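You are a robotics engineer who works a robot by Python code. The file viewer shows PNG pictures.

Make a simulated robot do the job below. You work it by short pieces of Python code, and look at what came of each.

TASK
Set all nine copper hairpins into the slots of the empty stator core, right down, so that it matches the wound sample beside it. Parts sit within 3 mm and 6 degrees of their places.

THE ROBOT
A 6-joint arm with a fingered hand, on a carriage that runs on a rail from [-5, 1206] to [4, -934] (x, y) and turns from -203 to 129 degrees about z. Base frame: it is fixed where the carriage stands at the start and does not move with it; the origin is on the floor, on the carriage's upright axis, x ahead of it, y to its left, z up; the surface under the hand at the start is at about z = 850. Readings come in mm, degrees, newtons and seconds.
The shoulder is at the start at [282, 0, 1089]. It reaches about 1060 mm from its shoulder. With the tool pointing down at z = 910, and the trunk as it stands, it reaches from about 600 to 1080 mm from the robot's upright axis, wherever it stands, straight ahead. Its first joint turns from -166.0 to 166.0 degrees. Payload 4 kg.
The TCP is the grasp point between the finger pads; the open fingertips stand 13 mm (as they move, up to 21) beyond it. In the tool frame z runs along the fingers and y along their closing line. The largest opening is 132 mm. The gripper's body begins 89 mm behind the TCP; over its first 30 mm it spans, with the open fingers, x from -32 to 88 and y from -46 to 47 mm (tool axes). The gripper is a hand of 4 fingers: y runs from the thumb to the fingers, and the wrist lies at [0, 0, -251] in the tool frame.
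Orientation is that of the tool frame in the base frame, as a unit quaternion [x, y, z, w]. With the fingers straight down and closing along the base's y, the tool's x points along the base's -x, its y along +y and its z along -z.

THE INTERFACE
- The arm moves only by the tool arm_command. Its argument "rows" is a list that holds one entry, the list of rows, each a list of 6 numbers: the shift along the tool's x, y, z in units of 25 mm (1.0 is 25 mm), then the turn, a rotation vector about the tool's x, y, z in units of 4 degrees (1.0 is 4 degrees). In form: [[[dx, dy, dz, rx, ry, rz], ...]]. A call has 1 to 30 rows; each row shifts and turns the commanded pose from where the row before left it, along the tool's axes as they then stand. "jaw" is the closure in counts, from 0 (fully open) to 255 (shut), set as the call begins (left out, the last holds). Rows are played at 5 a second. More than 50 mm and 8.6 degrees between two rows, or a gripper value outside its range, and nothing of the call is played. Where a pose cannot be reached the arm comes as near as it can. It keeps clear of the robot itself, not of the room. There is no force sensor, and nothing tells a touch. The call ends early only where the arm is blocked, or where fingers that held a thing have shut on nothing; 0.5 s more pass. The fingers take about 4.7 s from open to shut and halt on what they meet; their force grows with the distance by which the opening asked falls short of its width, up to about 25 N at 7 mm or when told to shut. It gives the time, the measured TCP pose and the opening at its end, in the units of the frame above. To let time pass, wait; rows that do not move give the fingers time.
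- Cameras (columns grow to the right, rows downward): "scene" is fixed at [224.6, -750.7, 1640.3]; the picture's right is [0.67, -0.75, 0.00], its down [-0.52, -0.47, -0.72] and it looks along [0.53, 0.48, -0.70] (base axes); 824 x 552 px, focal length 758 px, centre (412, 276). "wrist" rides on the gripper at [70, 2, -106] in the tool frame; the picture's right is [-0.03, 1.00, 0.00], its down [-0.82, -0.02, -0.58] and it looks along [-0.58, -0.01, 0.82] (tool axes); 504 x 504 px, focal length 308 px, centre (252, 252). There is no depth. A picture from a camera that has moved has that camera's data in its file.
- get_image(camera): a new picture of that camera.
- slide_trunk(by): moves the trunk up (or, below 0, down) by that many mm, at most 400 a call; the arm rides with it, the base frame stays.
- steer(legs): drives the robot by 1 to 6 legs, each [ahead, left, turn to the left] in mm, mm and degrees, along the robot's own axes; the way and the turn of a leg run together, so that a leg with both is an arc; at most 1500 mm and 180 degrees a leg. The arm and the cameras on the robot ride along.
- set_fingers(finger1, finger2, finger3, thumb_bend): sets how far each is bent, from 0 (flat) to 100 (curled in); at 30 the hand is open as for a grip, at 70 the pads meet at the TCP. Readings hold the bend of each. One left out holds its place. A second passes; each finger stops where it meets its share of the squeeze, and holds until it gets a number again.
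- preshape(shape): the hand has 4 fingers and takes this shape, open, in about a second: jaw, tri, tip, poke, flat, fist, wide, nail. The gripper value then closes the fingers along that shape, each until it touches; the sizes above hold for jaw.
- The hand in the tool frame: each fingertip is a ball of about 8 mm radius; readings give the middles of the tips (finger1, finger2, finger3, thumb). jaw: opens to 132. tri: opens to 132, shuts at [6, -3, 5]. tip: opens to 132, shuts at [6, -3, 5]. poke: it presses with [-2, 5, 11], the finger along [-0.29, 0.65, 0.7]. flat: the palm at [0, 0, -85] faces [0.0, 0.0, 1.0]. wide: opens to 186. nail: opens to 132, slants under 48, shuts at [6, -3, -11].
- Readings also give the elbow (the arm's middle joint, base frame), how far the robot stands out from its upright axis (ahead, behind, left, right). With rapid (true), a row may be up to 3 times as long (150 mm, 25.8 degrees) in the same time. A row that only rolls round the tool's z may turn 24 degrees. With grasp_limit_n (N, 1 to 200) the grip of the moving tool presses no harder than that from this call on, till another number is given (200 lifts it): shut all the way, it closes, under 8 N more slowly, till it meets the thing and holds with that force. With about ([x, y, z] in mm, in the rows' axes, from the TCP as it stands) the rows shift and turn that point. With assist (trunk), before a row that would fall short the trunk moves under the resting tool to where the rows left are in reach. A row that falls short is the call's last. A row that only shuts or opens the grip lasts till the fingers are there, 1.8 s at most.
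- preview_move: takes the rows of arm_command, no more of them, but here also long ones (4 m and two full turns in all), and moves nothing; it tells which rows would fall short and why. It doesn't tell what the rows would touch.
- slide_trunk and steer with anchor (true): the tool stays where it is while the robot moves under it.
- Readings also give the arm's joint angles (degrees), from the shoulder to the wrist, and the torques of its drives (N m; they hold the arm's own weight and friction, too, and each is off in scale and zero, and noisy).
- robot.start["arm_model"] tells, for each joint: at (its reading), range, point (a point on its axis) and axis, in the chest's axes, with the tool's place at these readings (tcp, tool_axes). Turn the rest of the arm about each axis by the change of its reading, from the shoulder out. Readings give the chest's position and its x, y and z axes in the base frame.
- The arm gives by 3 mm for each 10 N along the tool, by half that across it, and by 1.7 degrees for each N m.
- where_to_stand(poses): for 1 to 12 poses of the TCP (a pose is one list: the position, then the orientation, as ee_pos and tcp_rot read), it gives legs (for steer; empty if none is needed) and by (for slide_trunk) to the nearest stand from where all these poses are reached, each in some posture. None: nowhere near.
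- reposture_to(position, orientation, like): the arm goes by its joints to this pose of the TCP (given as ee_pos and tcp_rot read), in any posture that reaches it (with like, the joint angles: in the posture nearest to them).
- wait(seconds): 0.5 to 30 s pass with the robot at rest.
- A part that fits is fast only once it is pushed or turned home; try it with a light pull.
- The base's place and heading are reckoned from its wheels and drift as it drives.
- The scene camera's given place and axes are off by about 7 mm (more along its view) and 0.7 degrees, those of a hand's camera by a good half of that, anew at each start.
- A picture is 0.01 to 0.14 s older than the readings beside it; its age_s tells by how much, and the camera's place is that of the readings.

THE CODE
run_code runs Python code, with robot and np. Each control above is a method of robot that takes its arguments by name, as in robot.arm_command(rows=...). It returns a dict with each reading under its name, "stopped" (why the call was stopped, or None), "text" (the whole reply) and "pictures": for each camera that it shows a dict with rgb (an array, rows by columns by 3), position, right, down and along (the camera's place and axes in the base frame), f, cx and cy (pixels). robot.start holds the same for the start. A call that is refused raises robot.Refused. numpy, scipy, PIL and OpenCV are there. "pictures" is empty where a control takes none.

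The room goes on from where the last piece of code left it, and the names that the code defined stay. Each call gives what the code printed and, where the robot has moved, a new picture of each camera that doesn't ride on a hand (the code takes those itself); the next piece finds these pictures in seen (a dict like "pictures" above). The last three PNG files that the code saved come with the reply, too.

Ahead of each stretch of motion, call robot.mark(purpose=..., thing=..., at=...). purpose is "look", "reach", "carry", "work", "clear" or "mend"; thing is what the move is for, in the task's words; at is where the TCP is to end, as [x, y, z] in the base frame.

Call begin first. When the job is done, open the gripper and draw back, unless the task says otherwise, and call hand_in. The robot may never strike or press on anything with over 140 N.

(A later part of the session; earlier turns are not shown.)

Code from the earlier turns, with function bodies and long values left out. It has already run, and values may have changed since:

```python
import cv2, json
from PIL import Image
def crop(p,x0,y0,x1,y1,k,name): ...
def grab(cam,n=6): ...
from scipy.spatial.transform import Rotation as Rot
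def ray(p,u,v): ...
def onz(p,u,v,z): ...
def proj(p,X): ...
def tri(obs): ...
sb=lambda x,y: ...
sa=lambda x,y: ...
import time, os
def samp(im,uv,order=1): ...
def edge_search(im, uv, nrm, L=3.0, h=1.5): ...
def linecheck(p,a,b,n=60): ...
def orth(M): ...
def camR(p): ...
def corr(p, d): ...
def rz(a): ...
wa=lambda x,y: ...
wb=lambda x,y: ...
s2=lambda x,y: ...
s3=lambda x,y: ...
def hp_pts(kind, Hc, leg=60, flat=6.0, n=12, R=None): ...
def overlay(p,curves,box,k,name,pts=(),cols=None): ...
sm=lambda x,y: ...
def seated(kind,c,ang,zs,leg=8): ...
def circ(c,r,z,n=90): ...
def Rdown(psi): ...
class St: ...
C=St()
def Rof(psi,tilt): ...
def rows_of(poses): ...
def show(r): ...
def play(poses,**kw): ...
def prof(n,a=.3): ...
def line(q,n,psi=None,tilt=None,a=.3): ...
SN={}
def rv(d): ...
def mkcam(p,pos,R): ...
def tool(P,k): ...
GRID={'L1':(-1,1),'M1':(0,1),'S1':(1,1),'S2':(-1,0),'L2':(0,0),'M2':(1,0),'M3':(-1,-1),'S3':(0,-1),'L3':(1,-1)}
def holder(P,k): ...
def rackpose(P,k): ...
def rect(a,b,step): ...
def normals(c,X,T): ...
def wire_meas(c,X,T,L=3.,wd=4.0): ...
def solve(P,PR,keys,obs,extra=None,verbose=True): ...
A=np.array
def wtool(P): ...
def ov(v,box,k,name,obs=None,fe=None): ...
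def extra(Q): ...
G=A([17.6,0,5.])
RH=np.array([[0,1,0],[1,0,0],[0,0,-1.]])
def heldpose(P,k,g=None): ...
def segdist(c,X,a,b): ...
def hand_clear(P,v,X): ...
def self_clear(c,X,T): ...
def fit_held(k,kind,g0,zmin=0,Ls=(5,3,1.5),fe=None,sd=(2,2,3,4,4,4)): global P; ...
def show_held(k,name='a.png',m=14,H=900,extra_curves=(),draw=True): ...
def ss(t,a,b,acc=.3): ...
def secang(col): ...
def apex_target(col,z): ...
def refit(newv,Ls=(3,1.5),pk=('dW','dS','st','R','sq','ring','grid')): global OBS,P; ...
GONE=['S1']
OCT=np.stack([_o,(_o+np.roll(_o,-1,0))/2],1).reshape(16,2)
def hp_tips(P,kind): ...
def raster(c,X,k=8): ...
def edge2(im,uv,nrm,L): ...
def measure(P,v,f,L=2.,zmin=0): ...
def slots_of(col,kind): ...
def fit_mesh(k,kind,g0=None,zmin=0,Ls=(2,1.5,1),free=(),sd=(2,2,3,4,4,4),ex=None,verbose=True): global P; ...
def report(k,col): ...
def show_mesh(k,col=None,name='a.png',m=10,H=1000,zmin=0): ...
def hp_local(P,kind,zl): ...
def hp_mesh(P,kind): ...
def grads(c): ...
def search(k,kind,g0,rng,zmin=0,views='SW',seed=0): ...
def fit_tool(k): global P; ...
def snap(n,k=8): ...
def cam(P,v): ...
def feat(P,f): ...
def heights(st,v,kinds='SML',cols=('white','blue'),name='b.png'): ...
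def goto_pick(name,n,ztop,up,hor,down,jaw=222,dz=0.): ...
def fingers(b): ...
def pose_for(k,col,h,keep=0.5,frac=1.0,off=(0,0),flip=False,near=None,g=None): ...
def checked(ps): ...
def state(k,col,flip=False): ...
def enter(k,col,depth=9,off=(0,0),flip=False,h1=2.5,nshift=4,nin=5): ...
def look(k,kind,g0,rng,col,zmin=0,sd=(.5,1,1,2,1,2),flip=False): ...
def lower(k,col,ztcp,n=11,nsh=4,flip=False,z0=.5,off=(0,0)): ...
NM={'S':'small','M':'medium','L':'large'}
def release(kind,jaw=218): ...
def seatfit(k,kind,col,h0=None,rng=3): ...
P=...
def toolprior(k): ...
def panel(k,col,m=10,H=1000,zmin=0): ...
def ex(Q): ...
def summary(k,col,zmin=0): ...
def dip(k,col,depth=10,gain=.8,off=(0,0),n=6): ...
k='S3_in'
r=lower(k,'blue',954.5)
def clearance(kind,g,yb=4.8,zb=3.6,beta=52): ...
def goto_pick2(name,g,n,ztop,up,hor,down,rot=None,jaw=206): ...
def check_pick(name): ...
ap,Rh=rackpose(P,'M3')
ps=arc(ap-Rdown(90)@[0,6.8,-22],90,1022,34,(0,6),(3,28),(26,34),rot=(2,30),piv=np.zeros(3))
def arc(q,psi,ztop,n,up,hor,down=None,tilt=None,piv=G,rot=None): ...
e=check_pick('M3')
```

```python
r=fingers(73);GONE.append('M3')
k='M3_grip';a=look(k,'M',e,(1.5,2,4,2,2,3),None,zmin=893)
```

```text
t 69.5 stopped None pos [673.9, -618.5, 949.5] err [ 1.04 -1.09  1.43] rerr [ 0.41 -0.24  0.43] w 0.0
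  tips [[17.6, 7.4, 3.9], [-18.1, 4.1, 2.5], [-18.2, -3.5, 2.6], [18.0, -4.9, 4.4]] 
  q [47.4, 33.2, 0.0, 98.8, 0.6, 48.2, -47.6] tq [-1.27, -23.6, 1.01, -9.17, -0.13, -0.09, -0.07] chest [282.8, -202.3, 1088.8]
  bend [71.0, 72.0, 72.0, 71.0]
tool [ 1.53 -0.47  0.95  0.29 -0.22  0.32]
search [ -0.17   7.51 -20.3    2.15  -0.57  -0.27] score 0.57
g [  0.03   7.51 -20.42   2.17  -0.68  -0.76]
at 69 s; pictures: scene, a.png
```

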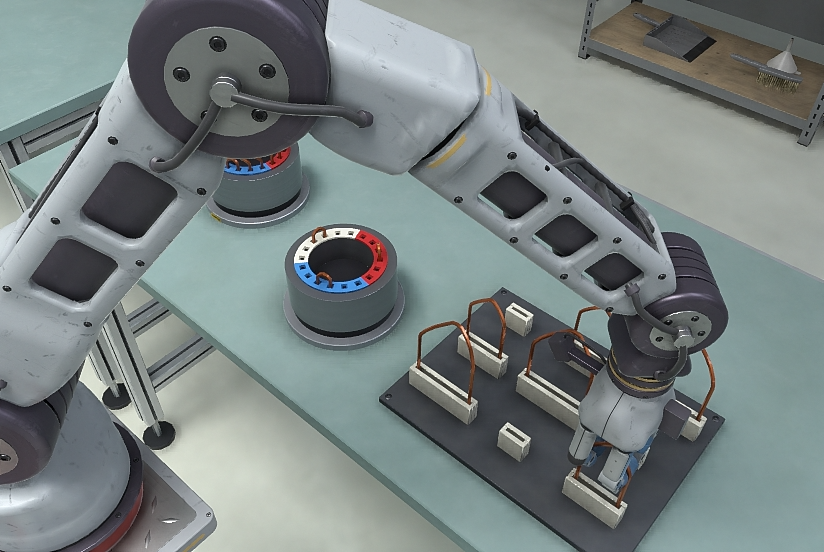

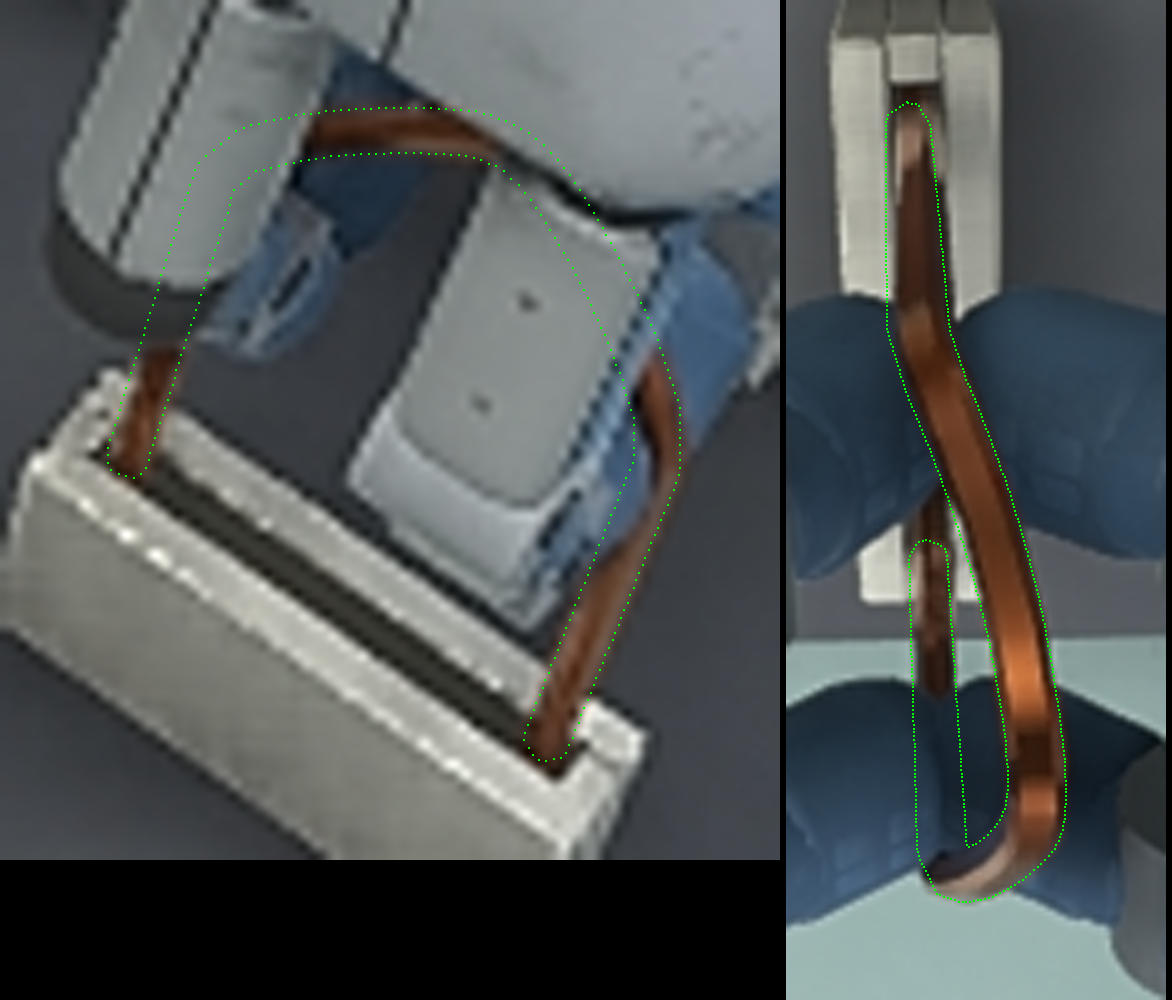

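```python
def hp_mesh(P,kind):
    X,T=hp_local(P,kind,np.linspace(1.5,P['leg'][0],34));an=np.arctan2(X[:,1],X[:,0]+P['R'][0])*(kind!='S');an[:34]=0;an[-34:]=0;rad=np.stack([np.cos(an),np.sin(an),0*an],1);B=np.cross(T,rad)
    return X[:,None]+OCT[None,:,:1]*rad[:,None]+OCT[None,:,1:]*B[:,None]
PLACED=[('S','red'),('S','white'),('S','blue')]
def dense(X,n=150):
    s=np.r_[0,np.cumsum(np.linalg.norm(np.diff(X,axis=0),axis=1))];t=np.linspace(0,s[-1],n);return np.stack([np.interp(t,s,X[:,i]) for i in range(3)],1)
def obstacles():
    O=[dense(feat(P,('rack',q))[0]) for q in GRID if q not in GONE]
    for kd,col in PLACED: O.append(dense(hp_local(P,kd,np.arange(1,11,2.))[0])@rz(secang(col)).T+apex_target(col,P['st'][2]+{'S':16.8,'M':31.8,'L':46.8}[kd]))
    return np.vstack(O)
from scipy.spatial import cKDTree
def path_clear(ps,kind=None,g=None,w=12):
    T=cKDTree(obstacles());H=[]
    for x in (17.6,-17.6):
        for s in (1,-1): H.append(dense(A([[x,s*w,5],[x,s*(w+15),-11],[x,s*(w*.7+34),-38],[x,s*36,-85]]),20))
    H=np.vstack(H);X=None if kind is None else dense(hp_local(P,kind,np.linspace(1,P['leg'][0],10))[0])@(rv(A(g[3:],float))@RH).T+g[:3]
    a=[];b=[];prev=(C.p,C.psi,C.tilt)
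    for cur in ps:
        da=db=1e3
        for s in (.25,.5,.75,1):
            q,psi,t=[u+(v-u)*s for u,v in zip(prev,cur)];R=Rof(psi,t);da=min(da,T.query(H@R.T+q)[0].min()-11)
            if X is not None:
                Y=X@R.T+q;db=min(db,T.query(Y)[0].min()-4);rr=np.linalg.norm(Y[:,:2]-P['st'][:2],axis=1);db=min(db,np.hypot(np.maximum(rr-76,0),np.maximum(Y[:,2]-940,0)).min())
        a.append(da);b.append(db);prev=cur
    print('finger clearance',A(a).round(0).astype(int))
    if X is not None: print('hairpin clearance',A(b).round(0).astype(int))
    print('max row',abs(A(rows_of(ps))).max(0))
ge=A([0,5.5,-20,-3,0,0]);p,psi,tl=pose_for(k,'white',8,keep=0,frac=0,g=ge,near=170);p=p-[0,-.5,1.5];print(p,psi,tl)
ps=arc(p,psi,1095,30,(0,11),(7,27),(22,30),tilt=tl,piv=np.zeros(3));path_clear(ps,'M',ge,w=6)
robot.mark(purpose='carry',thing='medium copper hairpin',at=[p[0],p[1],964])
r=play(checked(ps))
k='M3_hov';a=look(k,'M',ge,(2,3,3,7,3,3),'white')
```

```text
[ 717.08 -149.48 1034.35] 170.34258111044753 [ 0.  0. -0.]
finger clearance [ 65  67  71  77  86  98 109 122 133 140 135 130 123 111  99  95  95  96 104 120 127 124 123 117 105  94  83  73  66  64]
hairpin clearance [83 83 82 82 82 83 83 85 89 90 90 85 69 46 28 22 25 31 50 67 56 48 48 51 37 27 20 15  9  6]
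max row [1.24 1.19 0.76 0.   0.   1.43]
t 76.0 stopped None pos [718.0, -149.7, 1036.0] err [ 0.92 -0.22  1.65] rerr [ 0.22 -0.13 -0.21] w 0.0
  tips [[17.8, 6.0, 3.5], [-18.3, 3.9, 1.8], [-18.0, -4.6, 1.7], [17.5, -4.2, 2.8]] 
  q [-6.3, 11.2, 0.0, 118.4, 0.3, 50.4, -73.7] tq [-0.78, -15.09, 1.01, -8.82, -0.33, 0.13, -0.12] chest [282.8, -202.4, 1088.8]
tool [-0.78 -0.81  2.62  0.19 -0.03 -0.16]
search [ -0.46   6.35 -21.11  -1.97  -1.61   0.17] score 0.62
g [  0.06   6.34 -21.66  -1.95  -1.79   0.58]
tip mid - slots (rad,tan,z) [-1.31 -2.54 10.89] yaw to add 0.78 leg axis up (rad,tan) deg [-2.13  1.8 ]
at 76 s; pictures: scene, a.png
```

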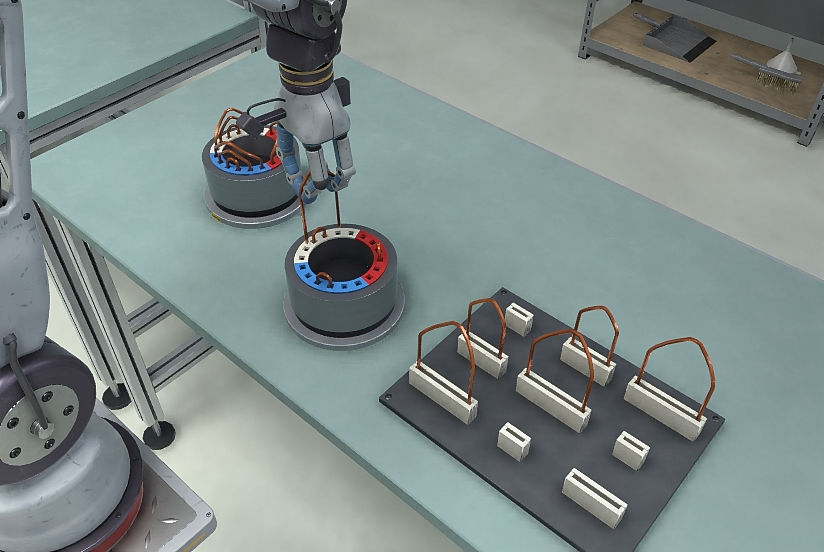

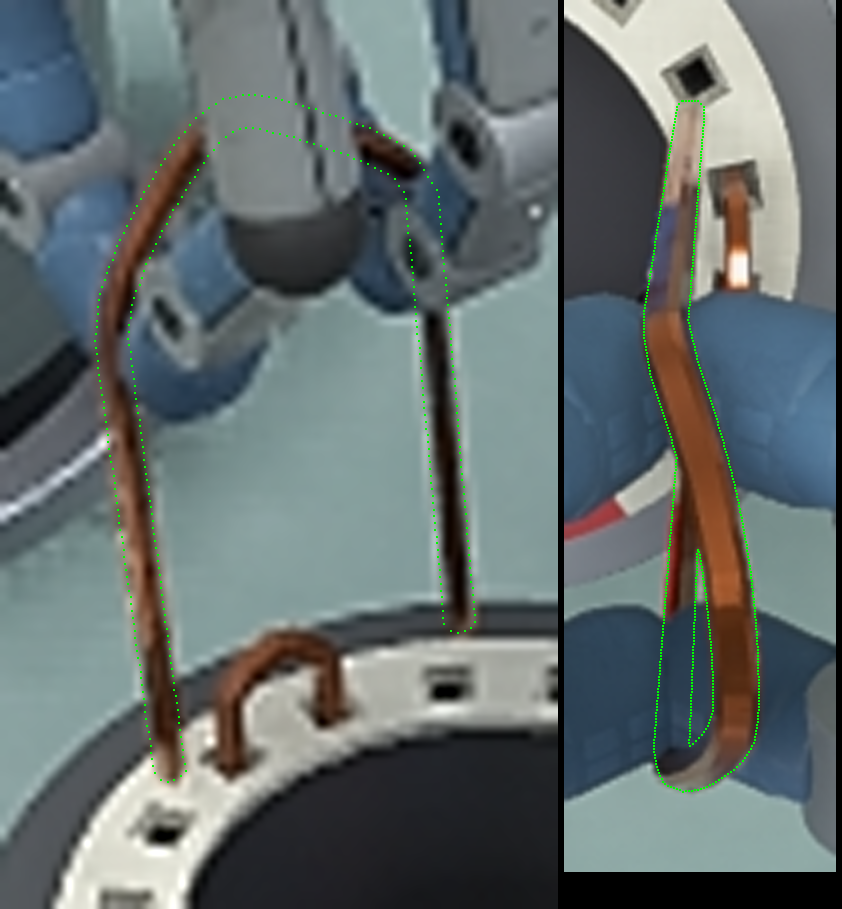

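```python
def align(k,col,h1=2.8,n=5,fr=(0,1),off=(0,0)):
    tm,sl,dy,p,R=state(k,col);Rs=rz(secang(col));d=sl-tm+Rs@[off[0],off[1],h1];piv=C.R.T@(tm-tool(P,k)[0]);u=np.degrees(np.arcsin(R[:,2]@Rs))
    ch=R[:,1]@Rs;pitch=np.degrees(np.arcsin(ch[2]))
    Rt=rv(Rs@[-pitch*fr[1],-u[0]*fr[0],0])@rz(dy)@C.R
    psi=np.degrees(np.arctan2(Rt[1,0],Rt[0,0]));psi+=360*np.round((C.psi-psi)/360);tl=np.degrees(Rot.from_matrix(Rdown(psi).T@Rt).as_rotvec());ps=[]
    for i in range(1,n+1):
        s=float(ss(i,0,n,.48));a=C.psi+(psi-C.psi)*s;t=C.tilt+(tl-C.tilt)*s;ps.append((C.p+C.R@piv-Rof(a,t)@piv+d*s,a,t))
    print('tilt',tl);return play(ps)
r=align(k,'white',fr=(.7,1))
k0=k;k='M3_al';a=look(k,'M',P['g_'+k0],(1,1,1,2.5,2,1.5),'white')
```

```text
tilt [ 1.46  1.79 -0.02]
t 77.6 stopped None pos [719.2, -146.6, 1028.2] err [ 1.36 -0.54  1.82] rerr [0.41 0.02 0.5 ] w 0.0
  tips [[17.8, 6.0, 3.5], [-18.4, 4.5, 2.9], [-18.3, -3.5, 3.0], [18.0, -4.7, 4.4]] 
  q [-7.2, 13.2, 0.0, 117.1, -0.8, 51.8, -73.3] tq [-0.65, -15.89, 0.92, -8.81, -0.34, 0.23, -0.18] chest [282.8, -202.4, 1088.8]
tool [-0.08 -0.79  2.29  0.26  0.04  0.31]
search [  0.27   6.28 -21.05  -3.23  -1.57  -0.59] score 0.62
g [  0.07   6.22 -21.32  -3.24  -1.24  -0.45]
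tip mid - slots (rad,tan,z) [2.54 0.44 2.02] yaw to add -1.51 leg axis up (rad,tan) deg [-2.03 -0.68]
at 78 s; pictures: scene, a.png
```

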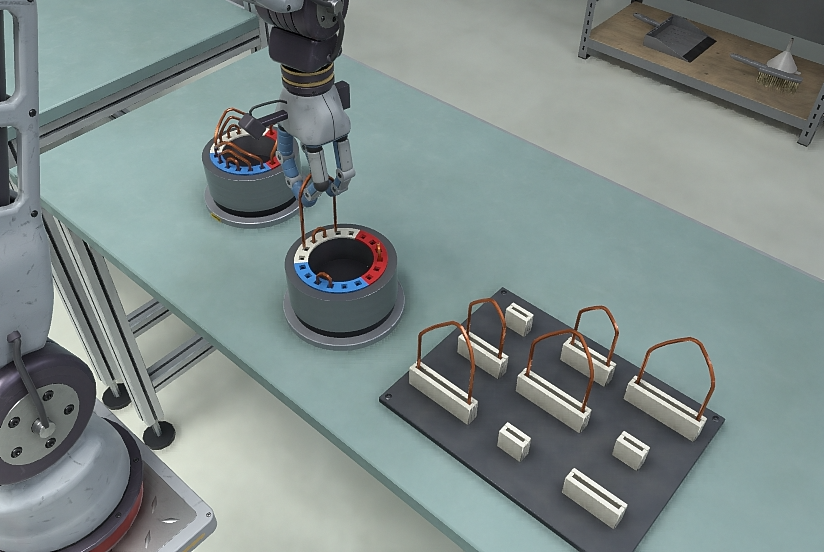

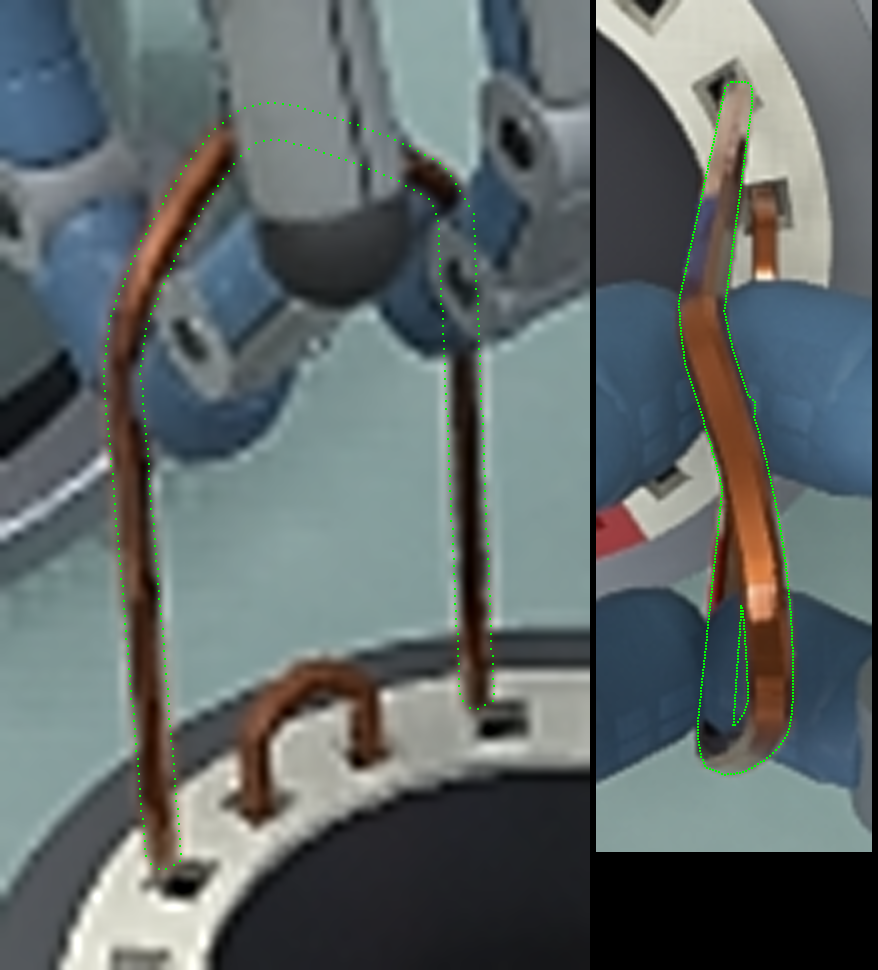

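```python
def enter(k,col,depth=9,off=(0,0),h1=2.5,nshift=4,gy=.7):
    tm,sl,dy,p,R=state(k,col);d=sl-tm+rz(secang(col))@[off[0],off[1],0];h=-d[2];d[2]=0;piv=C.R.T@(tm-tool(P,k)[0]);ps=[];h1=min(h,h1)
    zs=(h-h1)*ss(np.arange(1,nshift+1),0,nshift,.4)
    if depth is not None: zs=np.r_[zs,h-h1+(h1+depth)*np.array([.13,.3,.53,.8,1])]
    for i,z in enumerate(zs):
        s=float(ss(i+1,0,nshift,.48));psi=C.psi+dy*gy*s;ps.append((C.p+C.R@piv-Rof(psi,C.tilt)@piv+d*s-[0,0,z],psi,C.tilt))
    return play(ps)
r=enter(k,'white',nshift=3,h1=1.8)
k0=k;k='M3_in';a=look(k,'M',P['g_'+k0]+[0,0,-3,0,0,0],(1.5,2,8,3,3,3),'white',zmin=941)
```

```text
t 80.2 stopped None pos [718.5, -149.9, 1017.3] err [ 0.72 -1.26  1.94] rerr [0.28 0.01 0.29] w 0.0
  tips [[17.8, 6.0, 3.5], [-17.1, 4.0, 1.6], [-18.3, -3.5, 3.0], [18.0, -4.7, 4.4]] 
  q [-6.8, 14.0, 0.0, 118.0, -0.8, 50.2, -72.5] tq [-0.75, -15.48, 0.91, -8.61, -0.32, 0.21, -0.13] chest [282.8, -202.4, 1088.8]
tool [-0.31 -0.98  2.28  0.24  0.06  0.2 ]
search [ -0.15   5.41 -22.56  -4.13  -1.69  -0.13] score 0.63
g [  0.     5.44 -21.93  -4.05  -1.58   0.19]
tip mid - slots (rad,tan,z) [ 0.49 -0.45 -8.42] yaw to add 0.30 leg axis up (rad,tan) deg [-2.81 -0.31]
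at 80 s; pictures: scene, a.png
```

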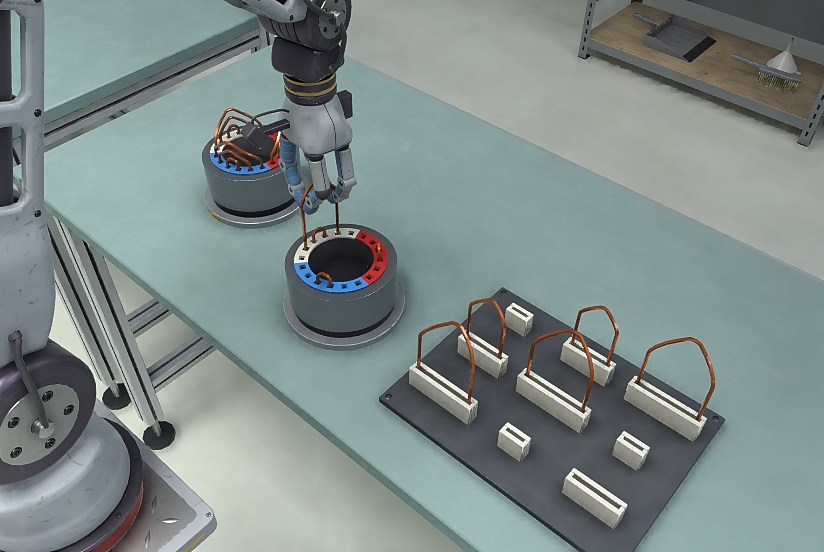

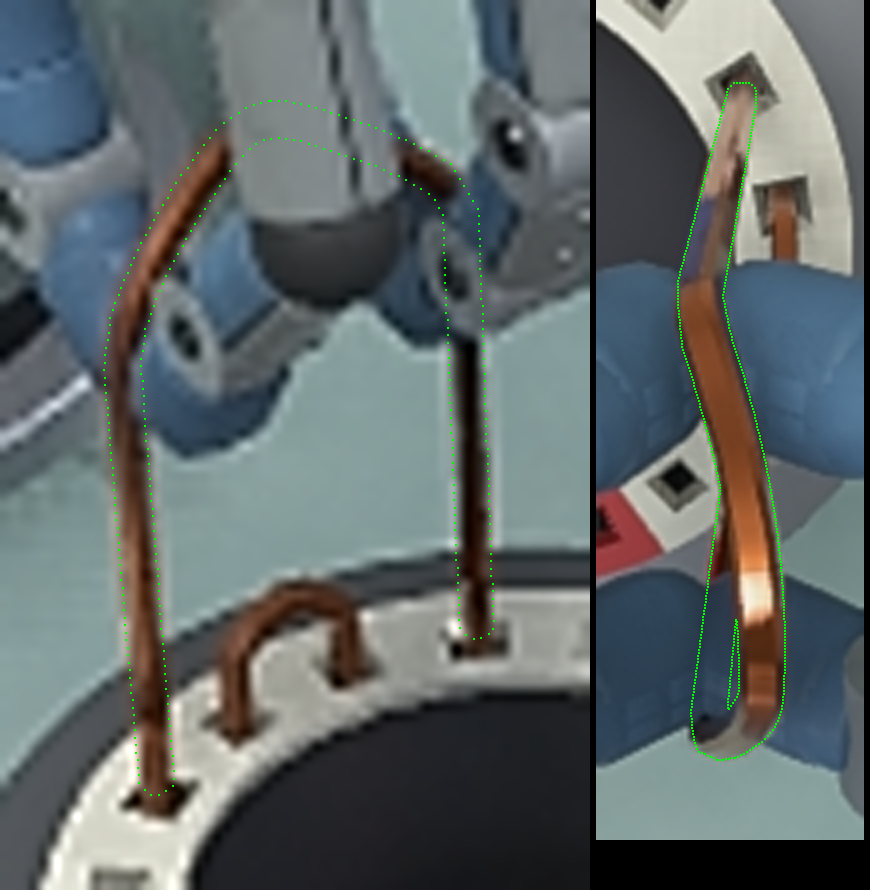

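```python
r=lower(k,'white',962.5,n=10)
if r['stopped'] is None:
    release('M',jaw=206);seatfit('M3_rel','M','white',rng=6)
```

```text
shift [-0.27  3.82  0.  ]
t 82.7 stopped None pos [717.3, -146.2, 965.0] err [-0.21 -1.38  2.5 ] rerr [ 0.27 -0.1   0.29] w 0.0
  tips [[17.8, 6.0, 3.5], [-17.8, 5.0, 3.1], [-18.8, -4.7, 3.1], [18.0, -4.7, 4.4]] 
  q [-7.4, 18.8, 0.0, 120.9, -0.9, 42.4, -71.8] tq [-1.04, -16.95, 1.02, -7.63, -0.25, 0.14, -0.01] chest [282.8, -202.4, 1088.8]
t 83.4 stopped None pos [717.3, -146.1, 965.1] err [-0.21 -1.28  2.6 ] rerr [ 0.27 -0.1   0.29] w 26.0
  tips [[18.5, 21.5, 4.9], [-18.6, 21.7, 4.9], [-17.9, -21.6, 5.6], [18.0, -21.1, 4.8]] 
  q [-7.4, 18.8, 0.0, 120.9, -0.9, 42.5, -71.8] tq [-1.13, -16.84, 0.77, -7.64, -0.33, 0.18, -0.13] chest [282.8, -202.4, 1088.8]
search [-0.88  6.69 -6.14 -1.22 -1.9  -0.06] score 0.58
apex over the core [ 0.61 -0.65 31.28]
at 83 s; pictures: scene, a.png
```

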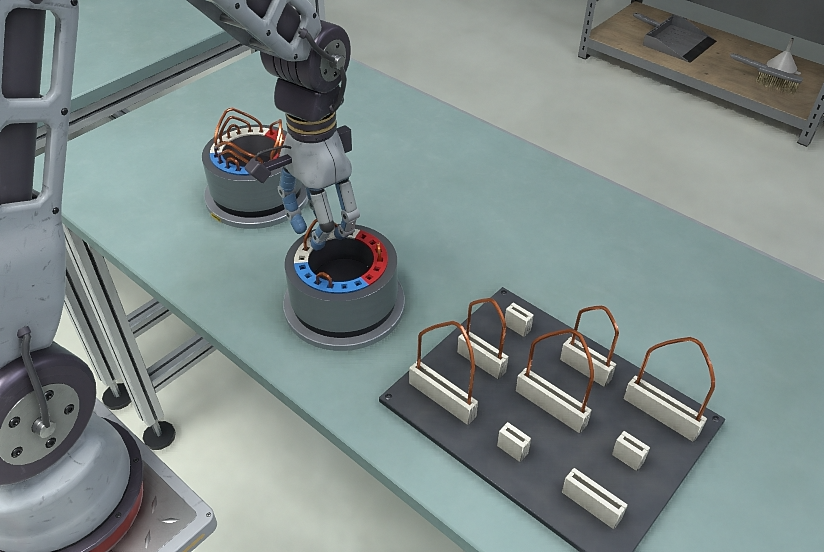

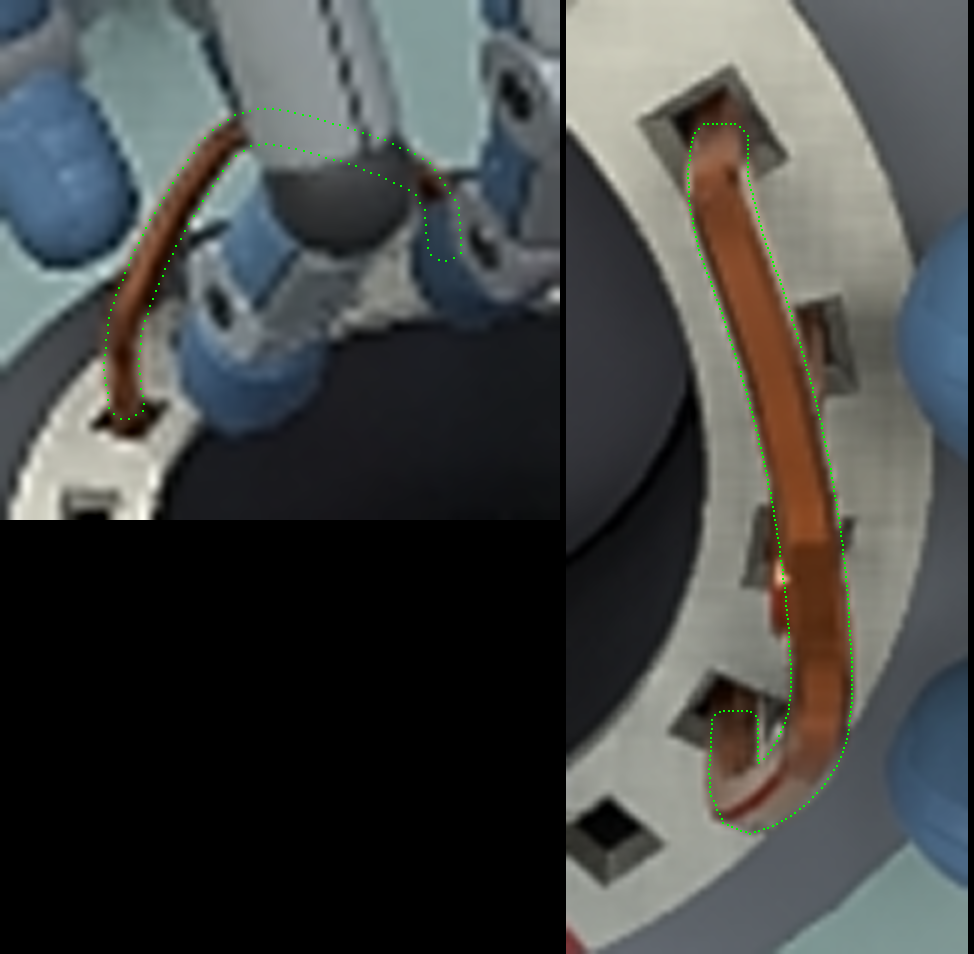

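```python
PLACED.append(('M','white'))
def resync(dp,dr):
    Rt=rv(A(dr,float))@C.R;psi=np.degrees(np.arctan2(Rt[1,0],Rt[0,0]));psi+=360*np.round((C.psi-psi)/360)
    C.psi=psi;C.tilt=np.degrees(Rot.from_matrix(Rdown(psi).T@Rt).as_rotvec());C.R=Rof(psi,C.tilt);C.p=C.p+dp
resync([-.7,-.6,2.0],[.24,-.03,.17])
def goto_pick2(name,g,n,ztop,up,hor,down,rot=None,jaw=None,w=21,tilt=(0,0,0),go=True):
    ap,Rh=rackpose(P,name);psi=90+P['grid'][3];tg=ap-Rof(psi,A(tilt,float))@A(g,float)-[.7,-.3,.3]
    ps=arc(tg,psi,ztop,n,up,hor,down,tilt=tilt,rot=rot,piv=np.zeros(3));path_clear(ps,w=w);checked(ps)
    if go:
        robot.mark(purpose='reach',thing=NM[name[0]]+' copper hairpin',at=tg.tolist())
        return play(ps) if jaw is None else play(ps,jaw=jaw)
goto_pick2('M1',[0,7.2,-21.2],21,1015,(0,5),(2,16),(14,21))
e=check_pick('M1')
```

```text
finger clearance [ 5  5 10 18 26 31 42 42 45 50 52 40 33 31 30 23 13  6  5  6  5]
max row [1.01 0.88 0.58 0.08 0.04 2.04]
t 87.9 stopped None pos [752.3, -401.3, 948.9] err [0.88 0.41 0.46] rerr [-0.24 -0.08  0.07] w 25.4
  tips [[18.5, 21.5, 4.9], [-18.6, 21.7, 4.9], [-17.9, -21.6, 5.6], [17.9, -20.2, 5.1]] 
  q [23.4, 26.7, 0.0, 110.8, -0.1, 42.4, -23.2] tq [-0.95, -20.96, 0.89, -7.61, -0.26, -0.01, -0.06] chest [282.9, -202.4, 1088.8]
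dW [ 0.35 -2.09 -0.01  0.26 -0.11 -0.35]
st [ 710.22 -190.26  939.95 -109.66]
grid [ 751.76 -509.7   891.66    0.33   79.79  107.88]
t_M1_at [ 1.06 -0.04 -0.32 -0.07 -0.06  0.05]
apex in tool [ -0.29   6.9  -21.83] rot [0.86 0.28 0.13]
at 88 s; pictures: scene, a.png
```

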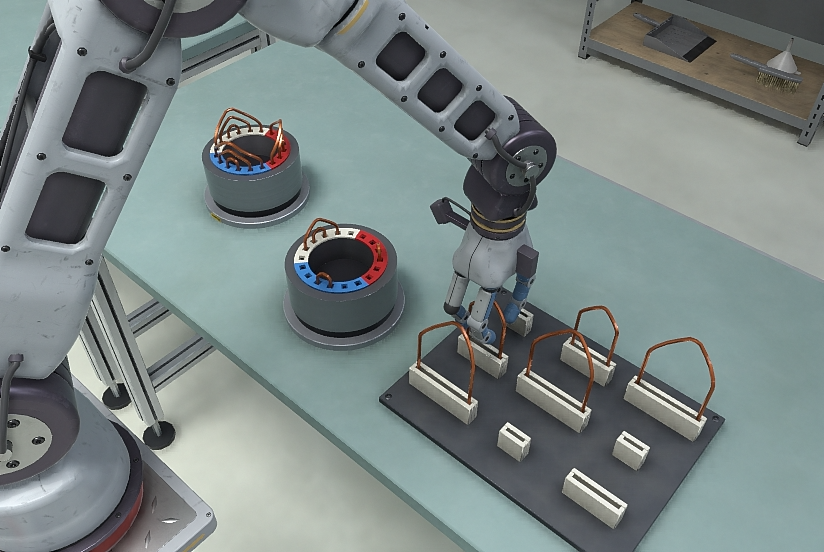

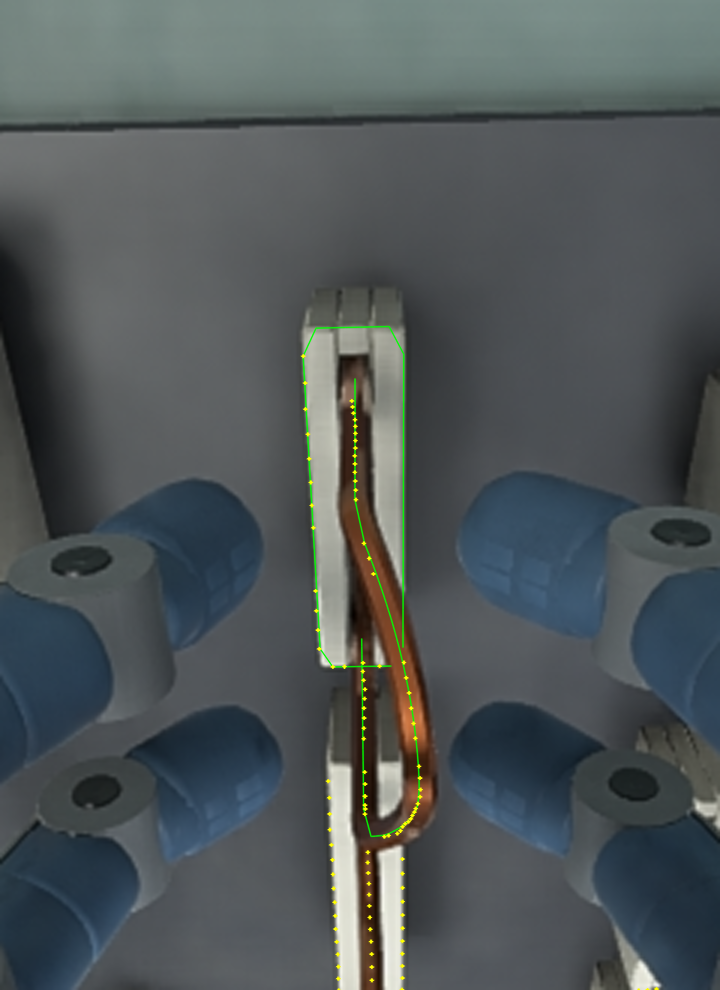

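```python
r=fingers(73);GONE.append('M1')
k='M1_grip';a=look(k,'M',e,(1.5,2,4,2,2,3),None,zmin=893);assert abs(P['g_'+k][:3]-[0,7,-21]).max()<2.5
os.replace('a.png','b.png')
ge=A([0,6.2,-21.3,-2.2,0,0]);p,psi,tl=pose_for(k,'red',6,keep=0,frac=0,g=ge,near=50);print(p,psi,tl)
ps=arc(p,psi,1055,21,(0,9),(5,18),(16,21),tilt=tl,piv=np.zeros(3));path_clear(ps,'M',ge,w=6)
robot.mark(purpose='carry',thing='medium copper hairpin',at=[p[0],p[1],964.5])
r=play(checked(ps))
k='M1_hov';a=look(k,'M',ge,(2,3,3,5,3,3),'red');crop(a['W'],225,75,285,175,10,'c.png')
```

```text
t 89.2 stopped None pos [752.3, -401.2, 949.2] err [0.88 0.51 0.76] rerr [-0.24 -0.08  0.07] w 0.0
  tips [[18.0, 8.3, 4.0], [-17.9, 4.6, 1.9], [-18.2, -3.5, 1.6], [18.4, -5.1, 3.6]] 
  q [23.4, 26.7, 0.0, 110.8, -0.1, 42.4, -23.3] tq [-1.06, -20.42, 1.04, -8.78, -0.22, 0.0, -0.1] chest [282.8, -202.3, 1088.8]
  bend [70.0, 72.0, 72.0, 72.0]
tool [ 1.12  0.07 -0.12 -0.05 -0.07  0.08]
search [ -0.67   7.74 -20.9    1.34   0.37   0.35] score 0.55
g [ -0.95   7.74 -20.85   1.29   0.56   0.51]
[ 742.29 -216.85 1032.6 ] 50.335506232390365 [0. 0. 0.]
finger clearance [14 15 20 28 37 47 57 65 71 76 83 93 89 84 82 82 81 76 70 64 62]
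hairpin clearance [38 38 38 38 38 39 43 53 54 54 49 36 29 18 11 11 15 17 14  8  6]
max row [0.8  0.4  0.68 0.   0.   1.1 ]
t 93.7 stopped None pos [743.1, -217.6, 1033.0] err [ 0.81 -0.75  0.4 ] rerr [ 0.05 -0.1  -0.02] w 0.0
  tips [[17.9, 6.7, 3.3], [-17.8, 7.1, 3.0], [-18.1, -6.7, 2.9], [18.4, -5.1, 3.6]] 
  q [2.3, 14.2, 0.0, 114.9, 0.1, 50.8, 37.8] tq [-0.69, -16.65, 1.14, -8.75, -0.24, 0.01, -0.15] chest [282.9, -202.4, 1088.8]
tool [ 0.15  0.02  0.52  0.08 -0.09  0.01]
search [ -0.49   5.88 -21.36  -3.46   0.98  -0.13] score 0.56
g [ -0.59   5.85 -21.25  -3.44   1.11  -0.02]
tip mid - slots (rad,tan,z) [2.16 1.82 6.5 ] yaw to add -0.07 leg axis up (rad,tan) deg [-3.43 -1.24]
at 94 s; pictures: scene, b.png, a.png, c.png
```

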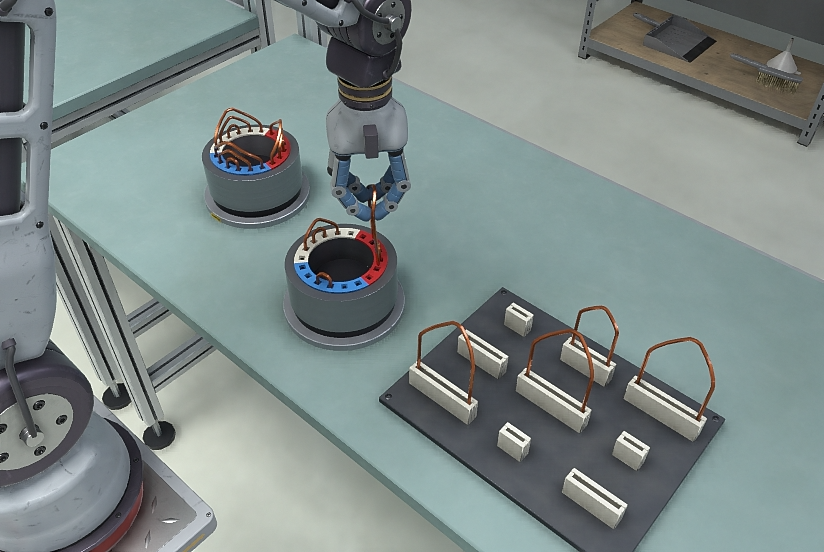

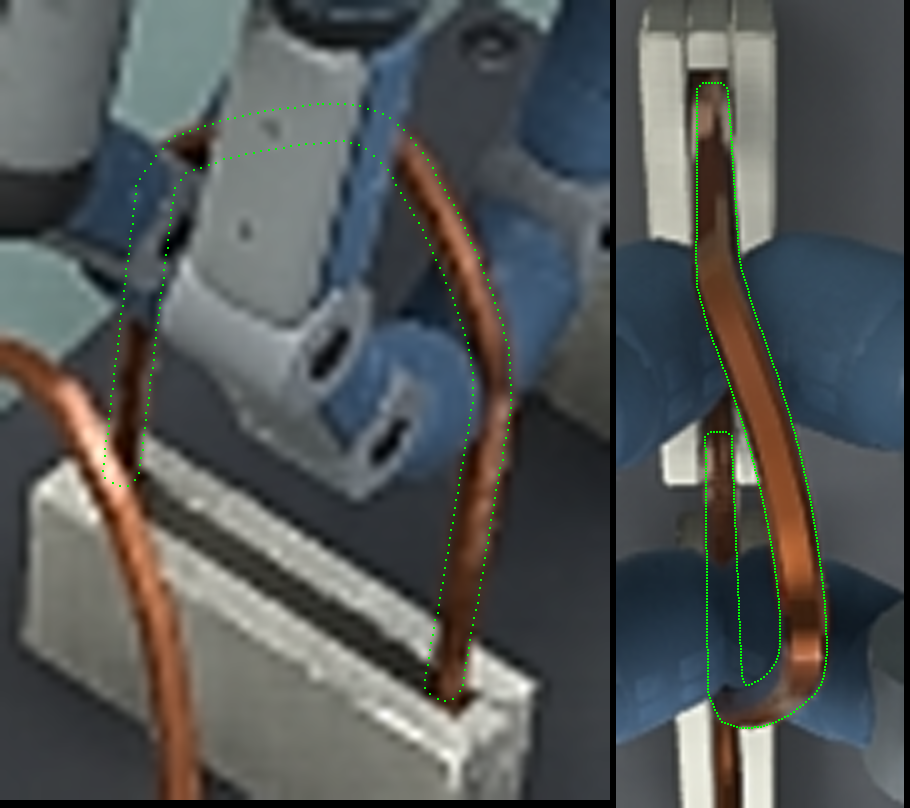

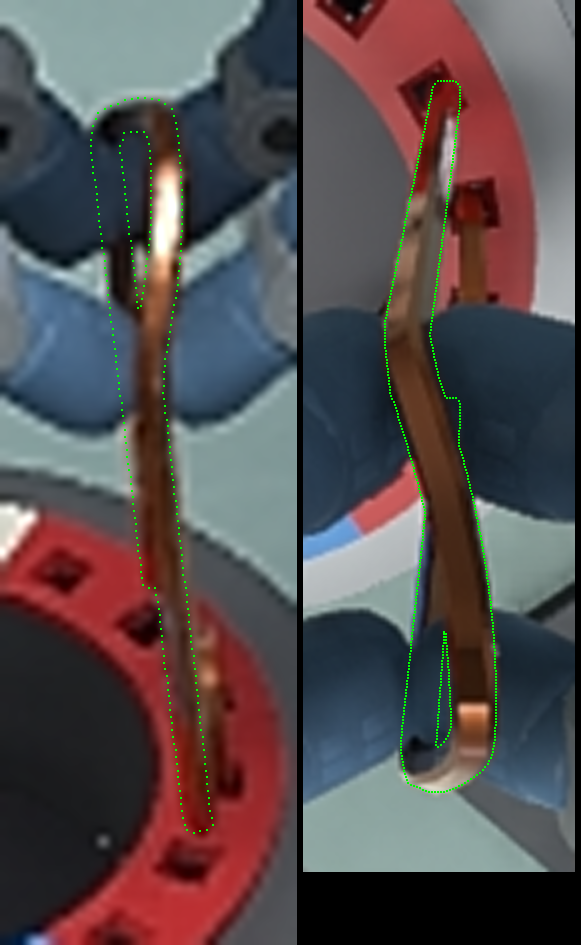

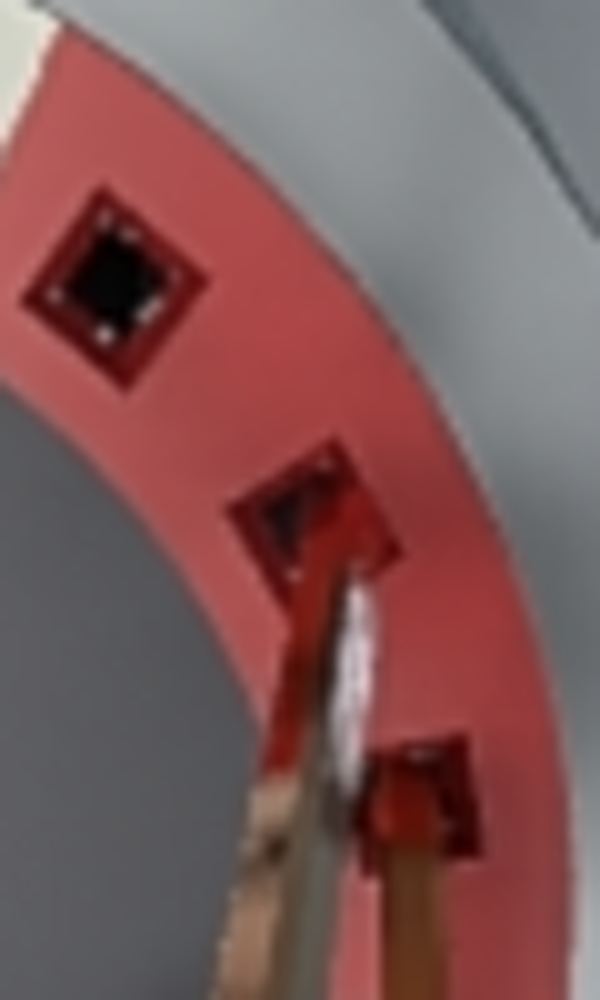

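```python
def tipzoom(k,name='b.png',r=13,kk=16):
    kind=SN[k]['kind'];p,R=heldpose(P,k);tp=hp_tips(P,kind)@R.T+p;X=feat(P,('mesh',kind,k,k))[0];rows=[[],[]]
    for t,i in (('W',0),('S',0),('S',1)):
        c=cam(P,(t,k));u=proj(c,tp[i]);lo=(u-r).astype(int);im=overlay(c,[],(*lo,*(lo+2*r)),kk,None);im=(255*(im/255.)**.7).astype(np.uint8);rows[0].append(im.copy())
        mk,l0,_=raster(c,X);cs,_=cv2.findContours(mk,cv2.RETR_LIST,cv2.CHAIN_APPROX_NONE)
        for q in cs:
            for z in (((q[::4,0]+.5)/8+l0-lo)*kk).astype(int):
                if 0<z[1]<im.shape[0] and 0<z[0]<im.shape[1]: im[z[1]-1:z[1]+1,z[0]-1:z[0]+1]=(0,255,0)
        rows[1].append(im)
    Image.fromarray(np.vstack([np.hstack(q) for q in rows])).save(name)
tipzoom(k)
```

```text
at 94 s; pictures: b.png
```

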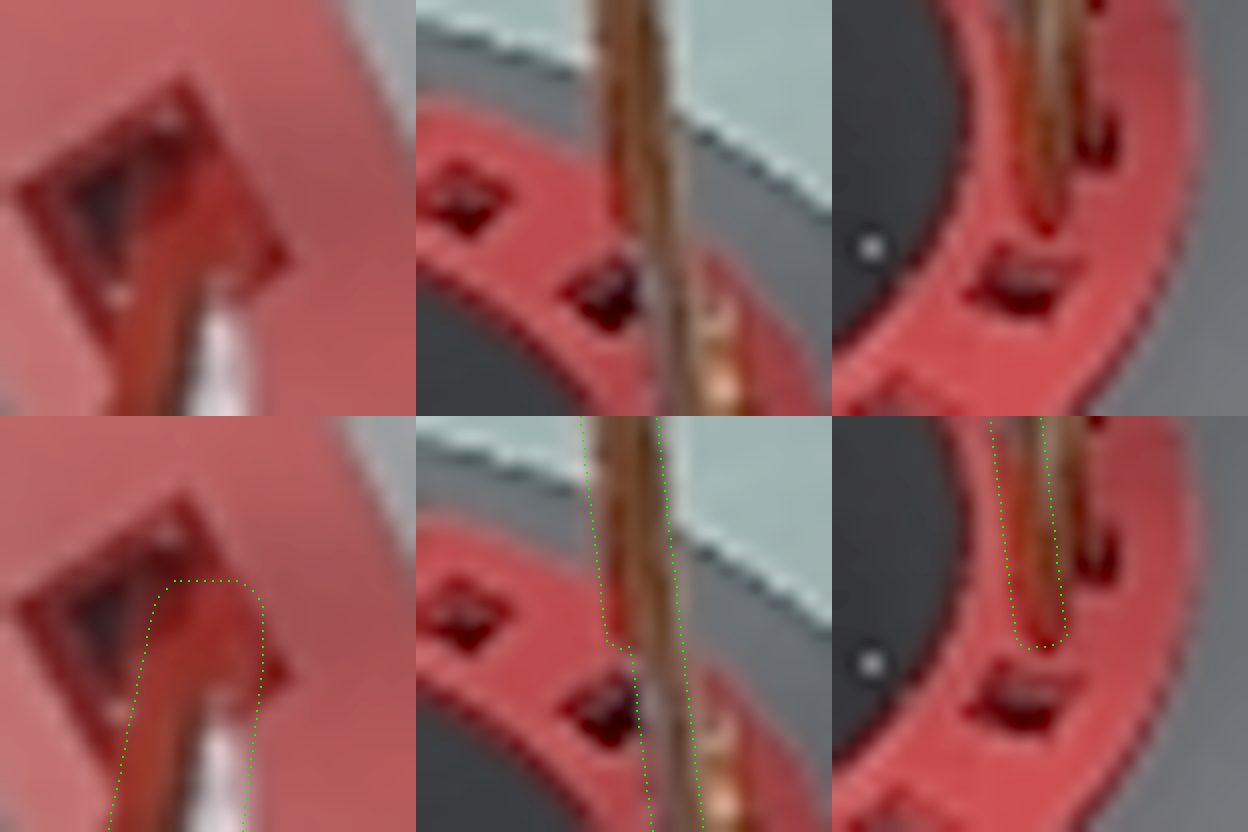

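```python
r=enter(k,'red',off=(0,.3))
k0=k;k='M1_in';a=look(k,'M',P['g_'+k0]+[0,0,-3,0,0,0],(1.5,2,8,3,3,3),'red',zmin=941)
```

```text
t 96.2 stopped None pos [741.2, -218.1, 1016.9] err [ 1.54 -1.47 -0.2 ] rerr [ 0.1  -0.21  0.02] w 0.0
  tips [[17.9, 6.7, 3.3], [-17.8, 7.1, 3.0], [-18.3, -4.8, 2.1], [18.4, -5.1, 3.6]] 
  q [2.1, 15.0, 0.0, 116.3, 0.1, 48.5, 37.9] tq [-1.14, -14.97, 0.91, -8.07, -0.26, -0.1, -0.09] chest [282.8, -202.4, 1088.8]
tool [ 0.5   0.81  1.39  0.08 -0.17  0.07]
search [ -0.66   3.86 -29.7   -6.18   1.58  -0.89] score 0.49
g [ -0.44   3.66 -29.74  -6.61   1.84  -0.91]
tip mid - slots (rad,tan,z) [3.52 2.68 0.49] yaw to add -1.03 leg axis up (rad,tan) deg [-6.68 -2.07]
at 96 s; pictures: scene, a.png
```

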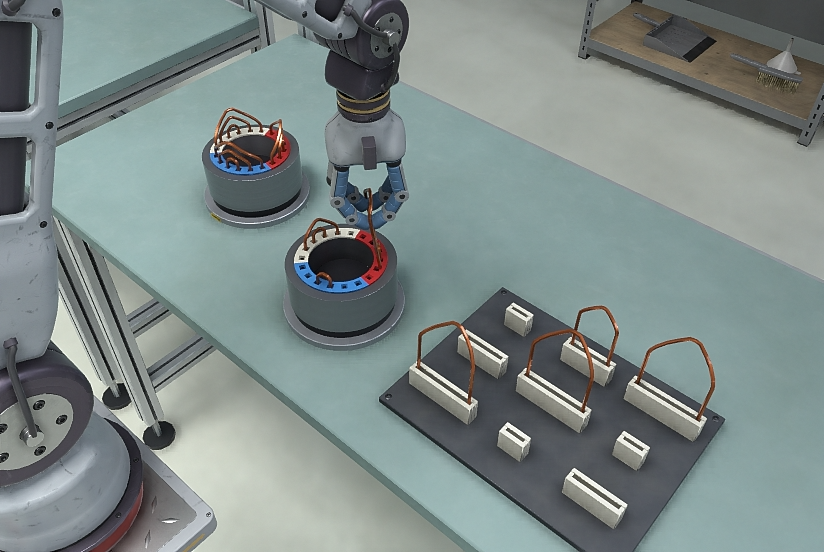

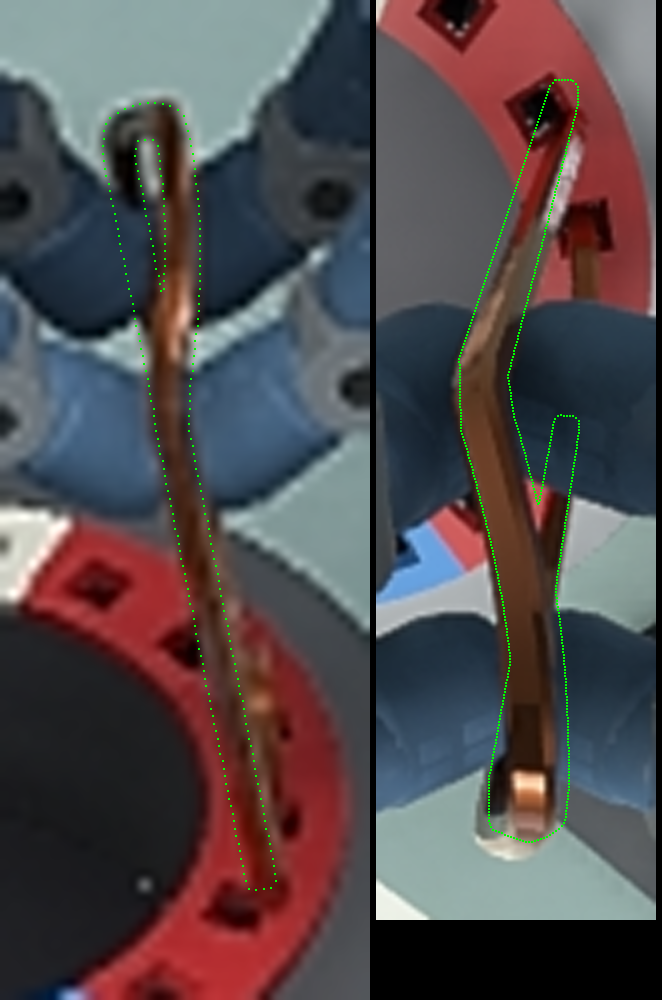

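```python
g=search(k,'M',[-.4,3.3,-29.7,-7.5,0.5,0],(2,2,2,3,3,3));fit_mesh(k,'M',g,Ls=(1,1),verbose=False);summary(k,'red')
ims=[overlay(SN[q]['W'],[],(170,165,335,330),3,None) for q in ('M3_hov','M3_al','M3_in','M1_grip','M1_hov','M1_in')]
Image.fromarray(np.vstack([np.hstack(ims[:3]),np.hstack(ims[3:])])).save('b.png')
def knuckles(im):
    y=im@[.3,.59,.11];o=[]
    for (u,v) in ((317,197),(308,281),(189,283),(191,206)):
        w=im[v-9:v+10,u-18:u+19];yy=y[v-9:v+10,u-18:u+19];m=((np.ptp(w,axis=2)<14)&(yy<.72*np.median(yy[np.ptp(w,axis=2)<16]))).astype(np.uint8)
        n,lab,st,ce=cv2.connectedComponentsWithStats(m);i=1+st[1:,4].argmax() if n>1 else 0;o.append(ce[i][0]+u-18)
    return A(o)
for q in SN:
    if SN[q]['r']['grip_width']<3: print(q,knuckles(SN[q]['W']['f32']),A(SN[q]['r']['fingertips'])[:,1])
```

```text
search [  0.02   2.75 -30.46  -7.22  -1.78  -0.29] score 0.55
g [ -0.02   2.6  -30.9   -7.43  -1.29  -0.03]
tip mid - slots (rad,tan,z) [ 4.09 -2.77  1.73] yaw to add 0.03 leg axis up (rad,tan) deg [-7.45  1.13]
S1_grip [315.36 305.79 195.59 198.64] [ 4.8  5.4 -4.7 -4.2]
S1_hov [317.37 307.79 191.44 190.84] [ 6.7  6.8 -6.9 -6.3]
S1_al [317.7  307.84 193.   193.53] [ 6.7  5.9 -6.9 -6.3]
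S1_in [317.71 307.84 192.95 193.43] [ 6.7  5.9 -6.9 -6.3]
S1_dn [317.77 308.12 193.02 193.65] [ 6.7  7.2 -6.9 -6.3]
S2_grip [321.36 307.29 196.63 190.66] [ 7.2  6.3 -4.4 -7.9]
S2_up [313.59 306.91 197.66 195.52] [ 4.8  5.1 -4.  -5.6]
S2_up2 [315.54 309.5  192.72 194.31] [ 6.1  6.6 -6.7 -5.6]
S2_hov [315.43 309.45 191.89 179.24] [ 4.9  6.6 -6.7 -5.6]
S2_in [314.46 309.43 192.3  178.04] [ 4.9  6.6 -6.7 -5.6]
S3_grip [317.32 309.8  191.52 197.79] [ 6.   5.4 -6.8 -2.8]
S3_hov [319.59 309.78 191.21 194.08] [ 6.   5.4 -6.8 -5. ]
S3_al [319.61 309.81 191.27 193.73] [ 6.   5.4 -6.8 -5. ]
S3_in [319.61 309.85 191.16 194.27] [ 6.   5.4 -6.8 -5. ]
M3_grip [321.7  306.7  195.22 194.94] [ 7.4  4.1 -3.5 -4.9]
M3_hov [318.15 305.2  194.5  194.52] [ 6.   3.9 -4.6 -4.2]
M3_al [319.17 308.71 193.53 193.6 ] [ 6.   4.5 -3.5 -4.7]
M3_in [317.75 305.49 195.57 195.01] [ 6.   4.  -3.5 -4.7]
M1_grip [322.25 307.66 194.32 196.51] [ 8.3  4.6 -3.5 -5.1]
M1_hov [318.31 309.02 192.86 194.6 ] [ 6.7  7.1 -6.7 -5.1]
M1_in [317.82 307.57 194.24 195.31] [ 6.7  7.1 -4.8 -5.1]
at 96 s; pictures: a.png, b.png
```

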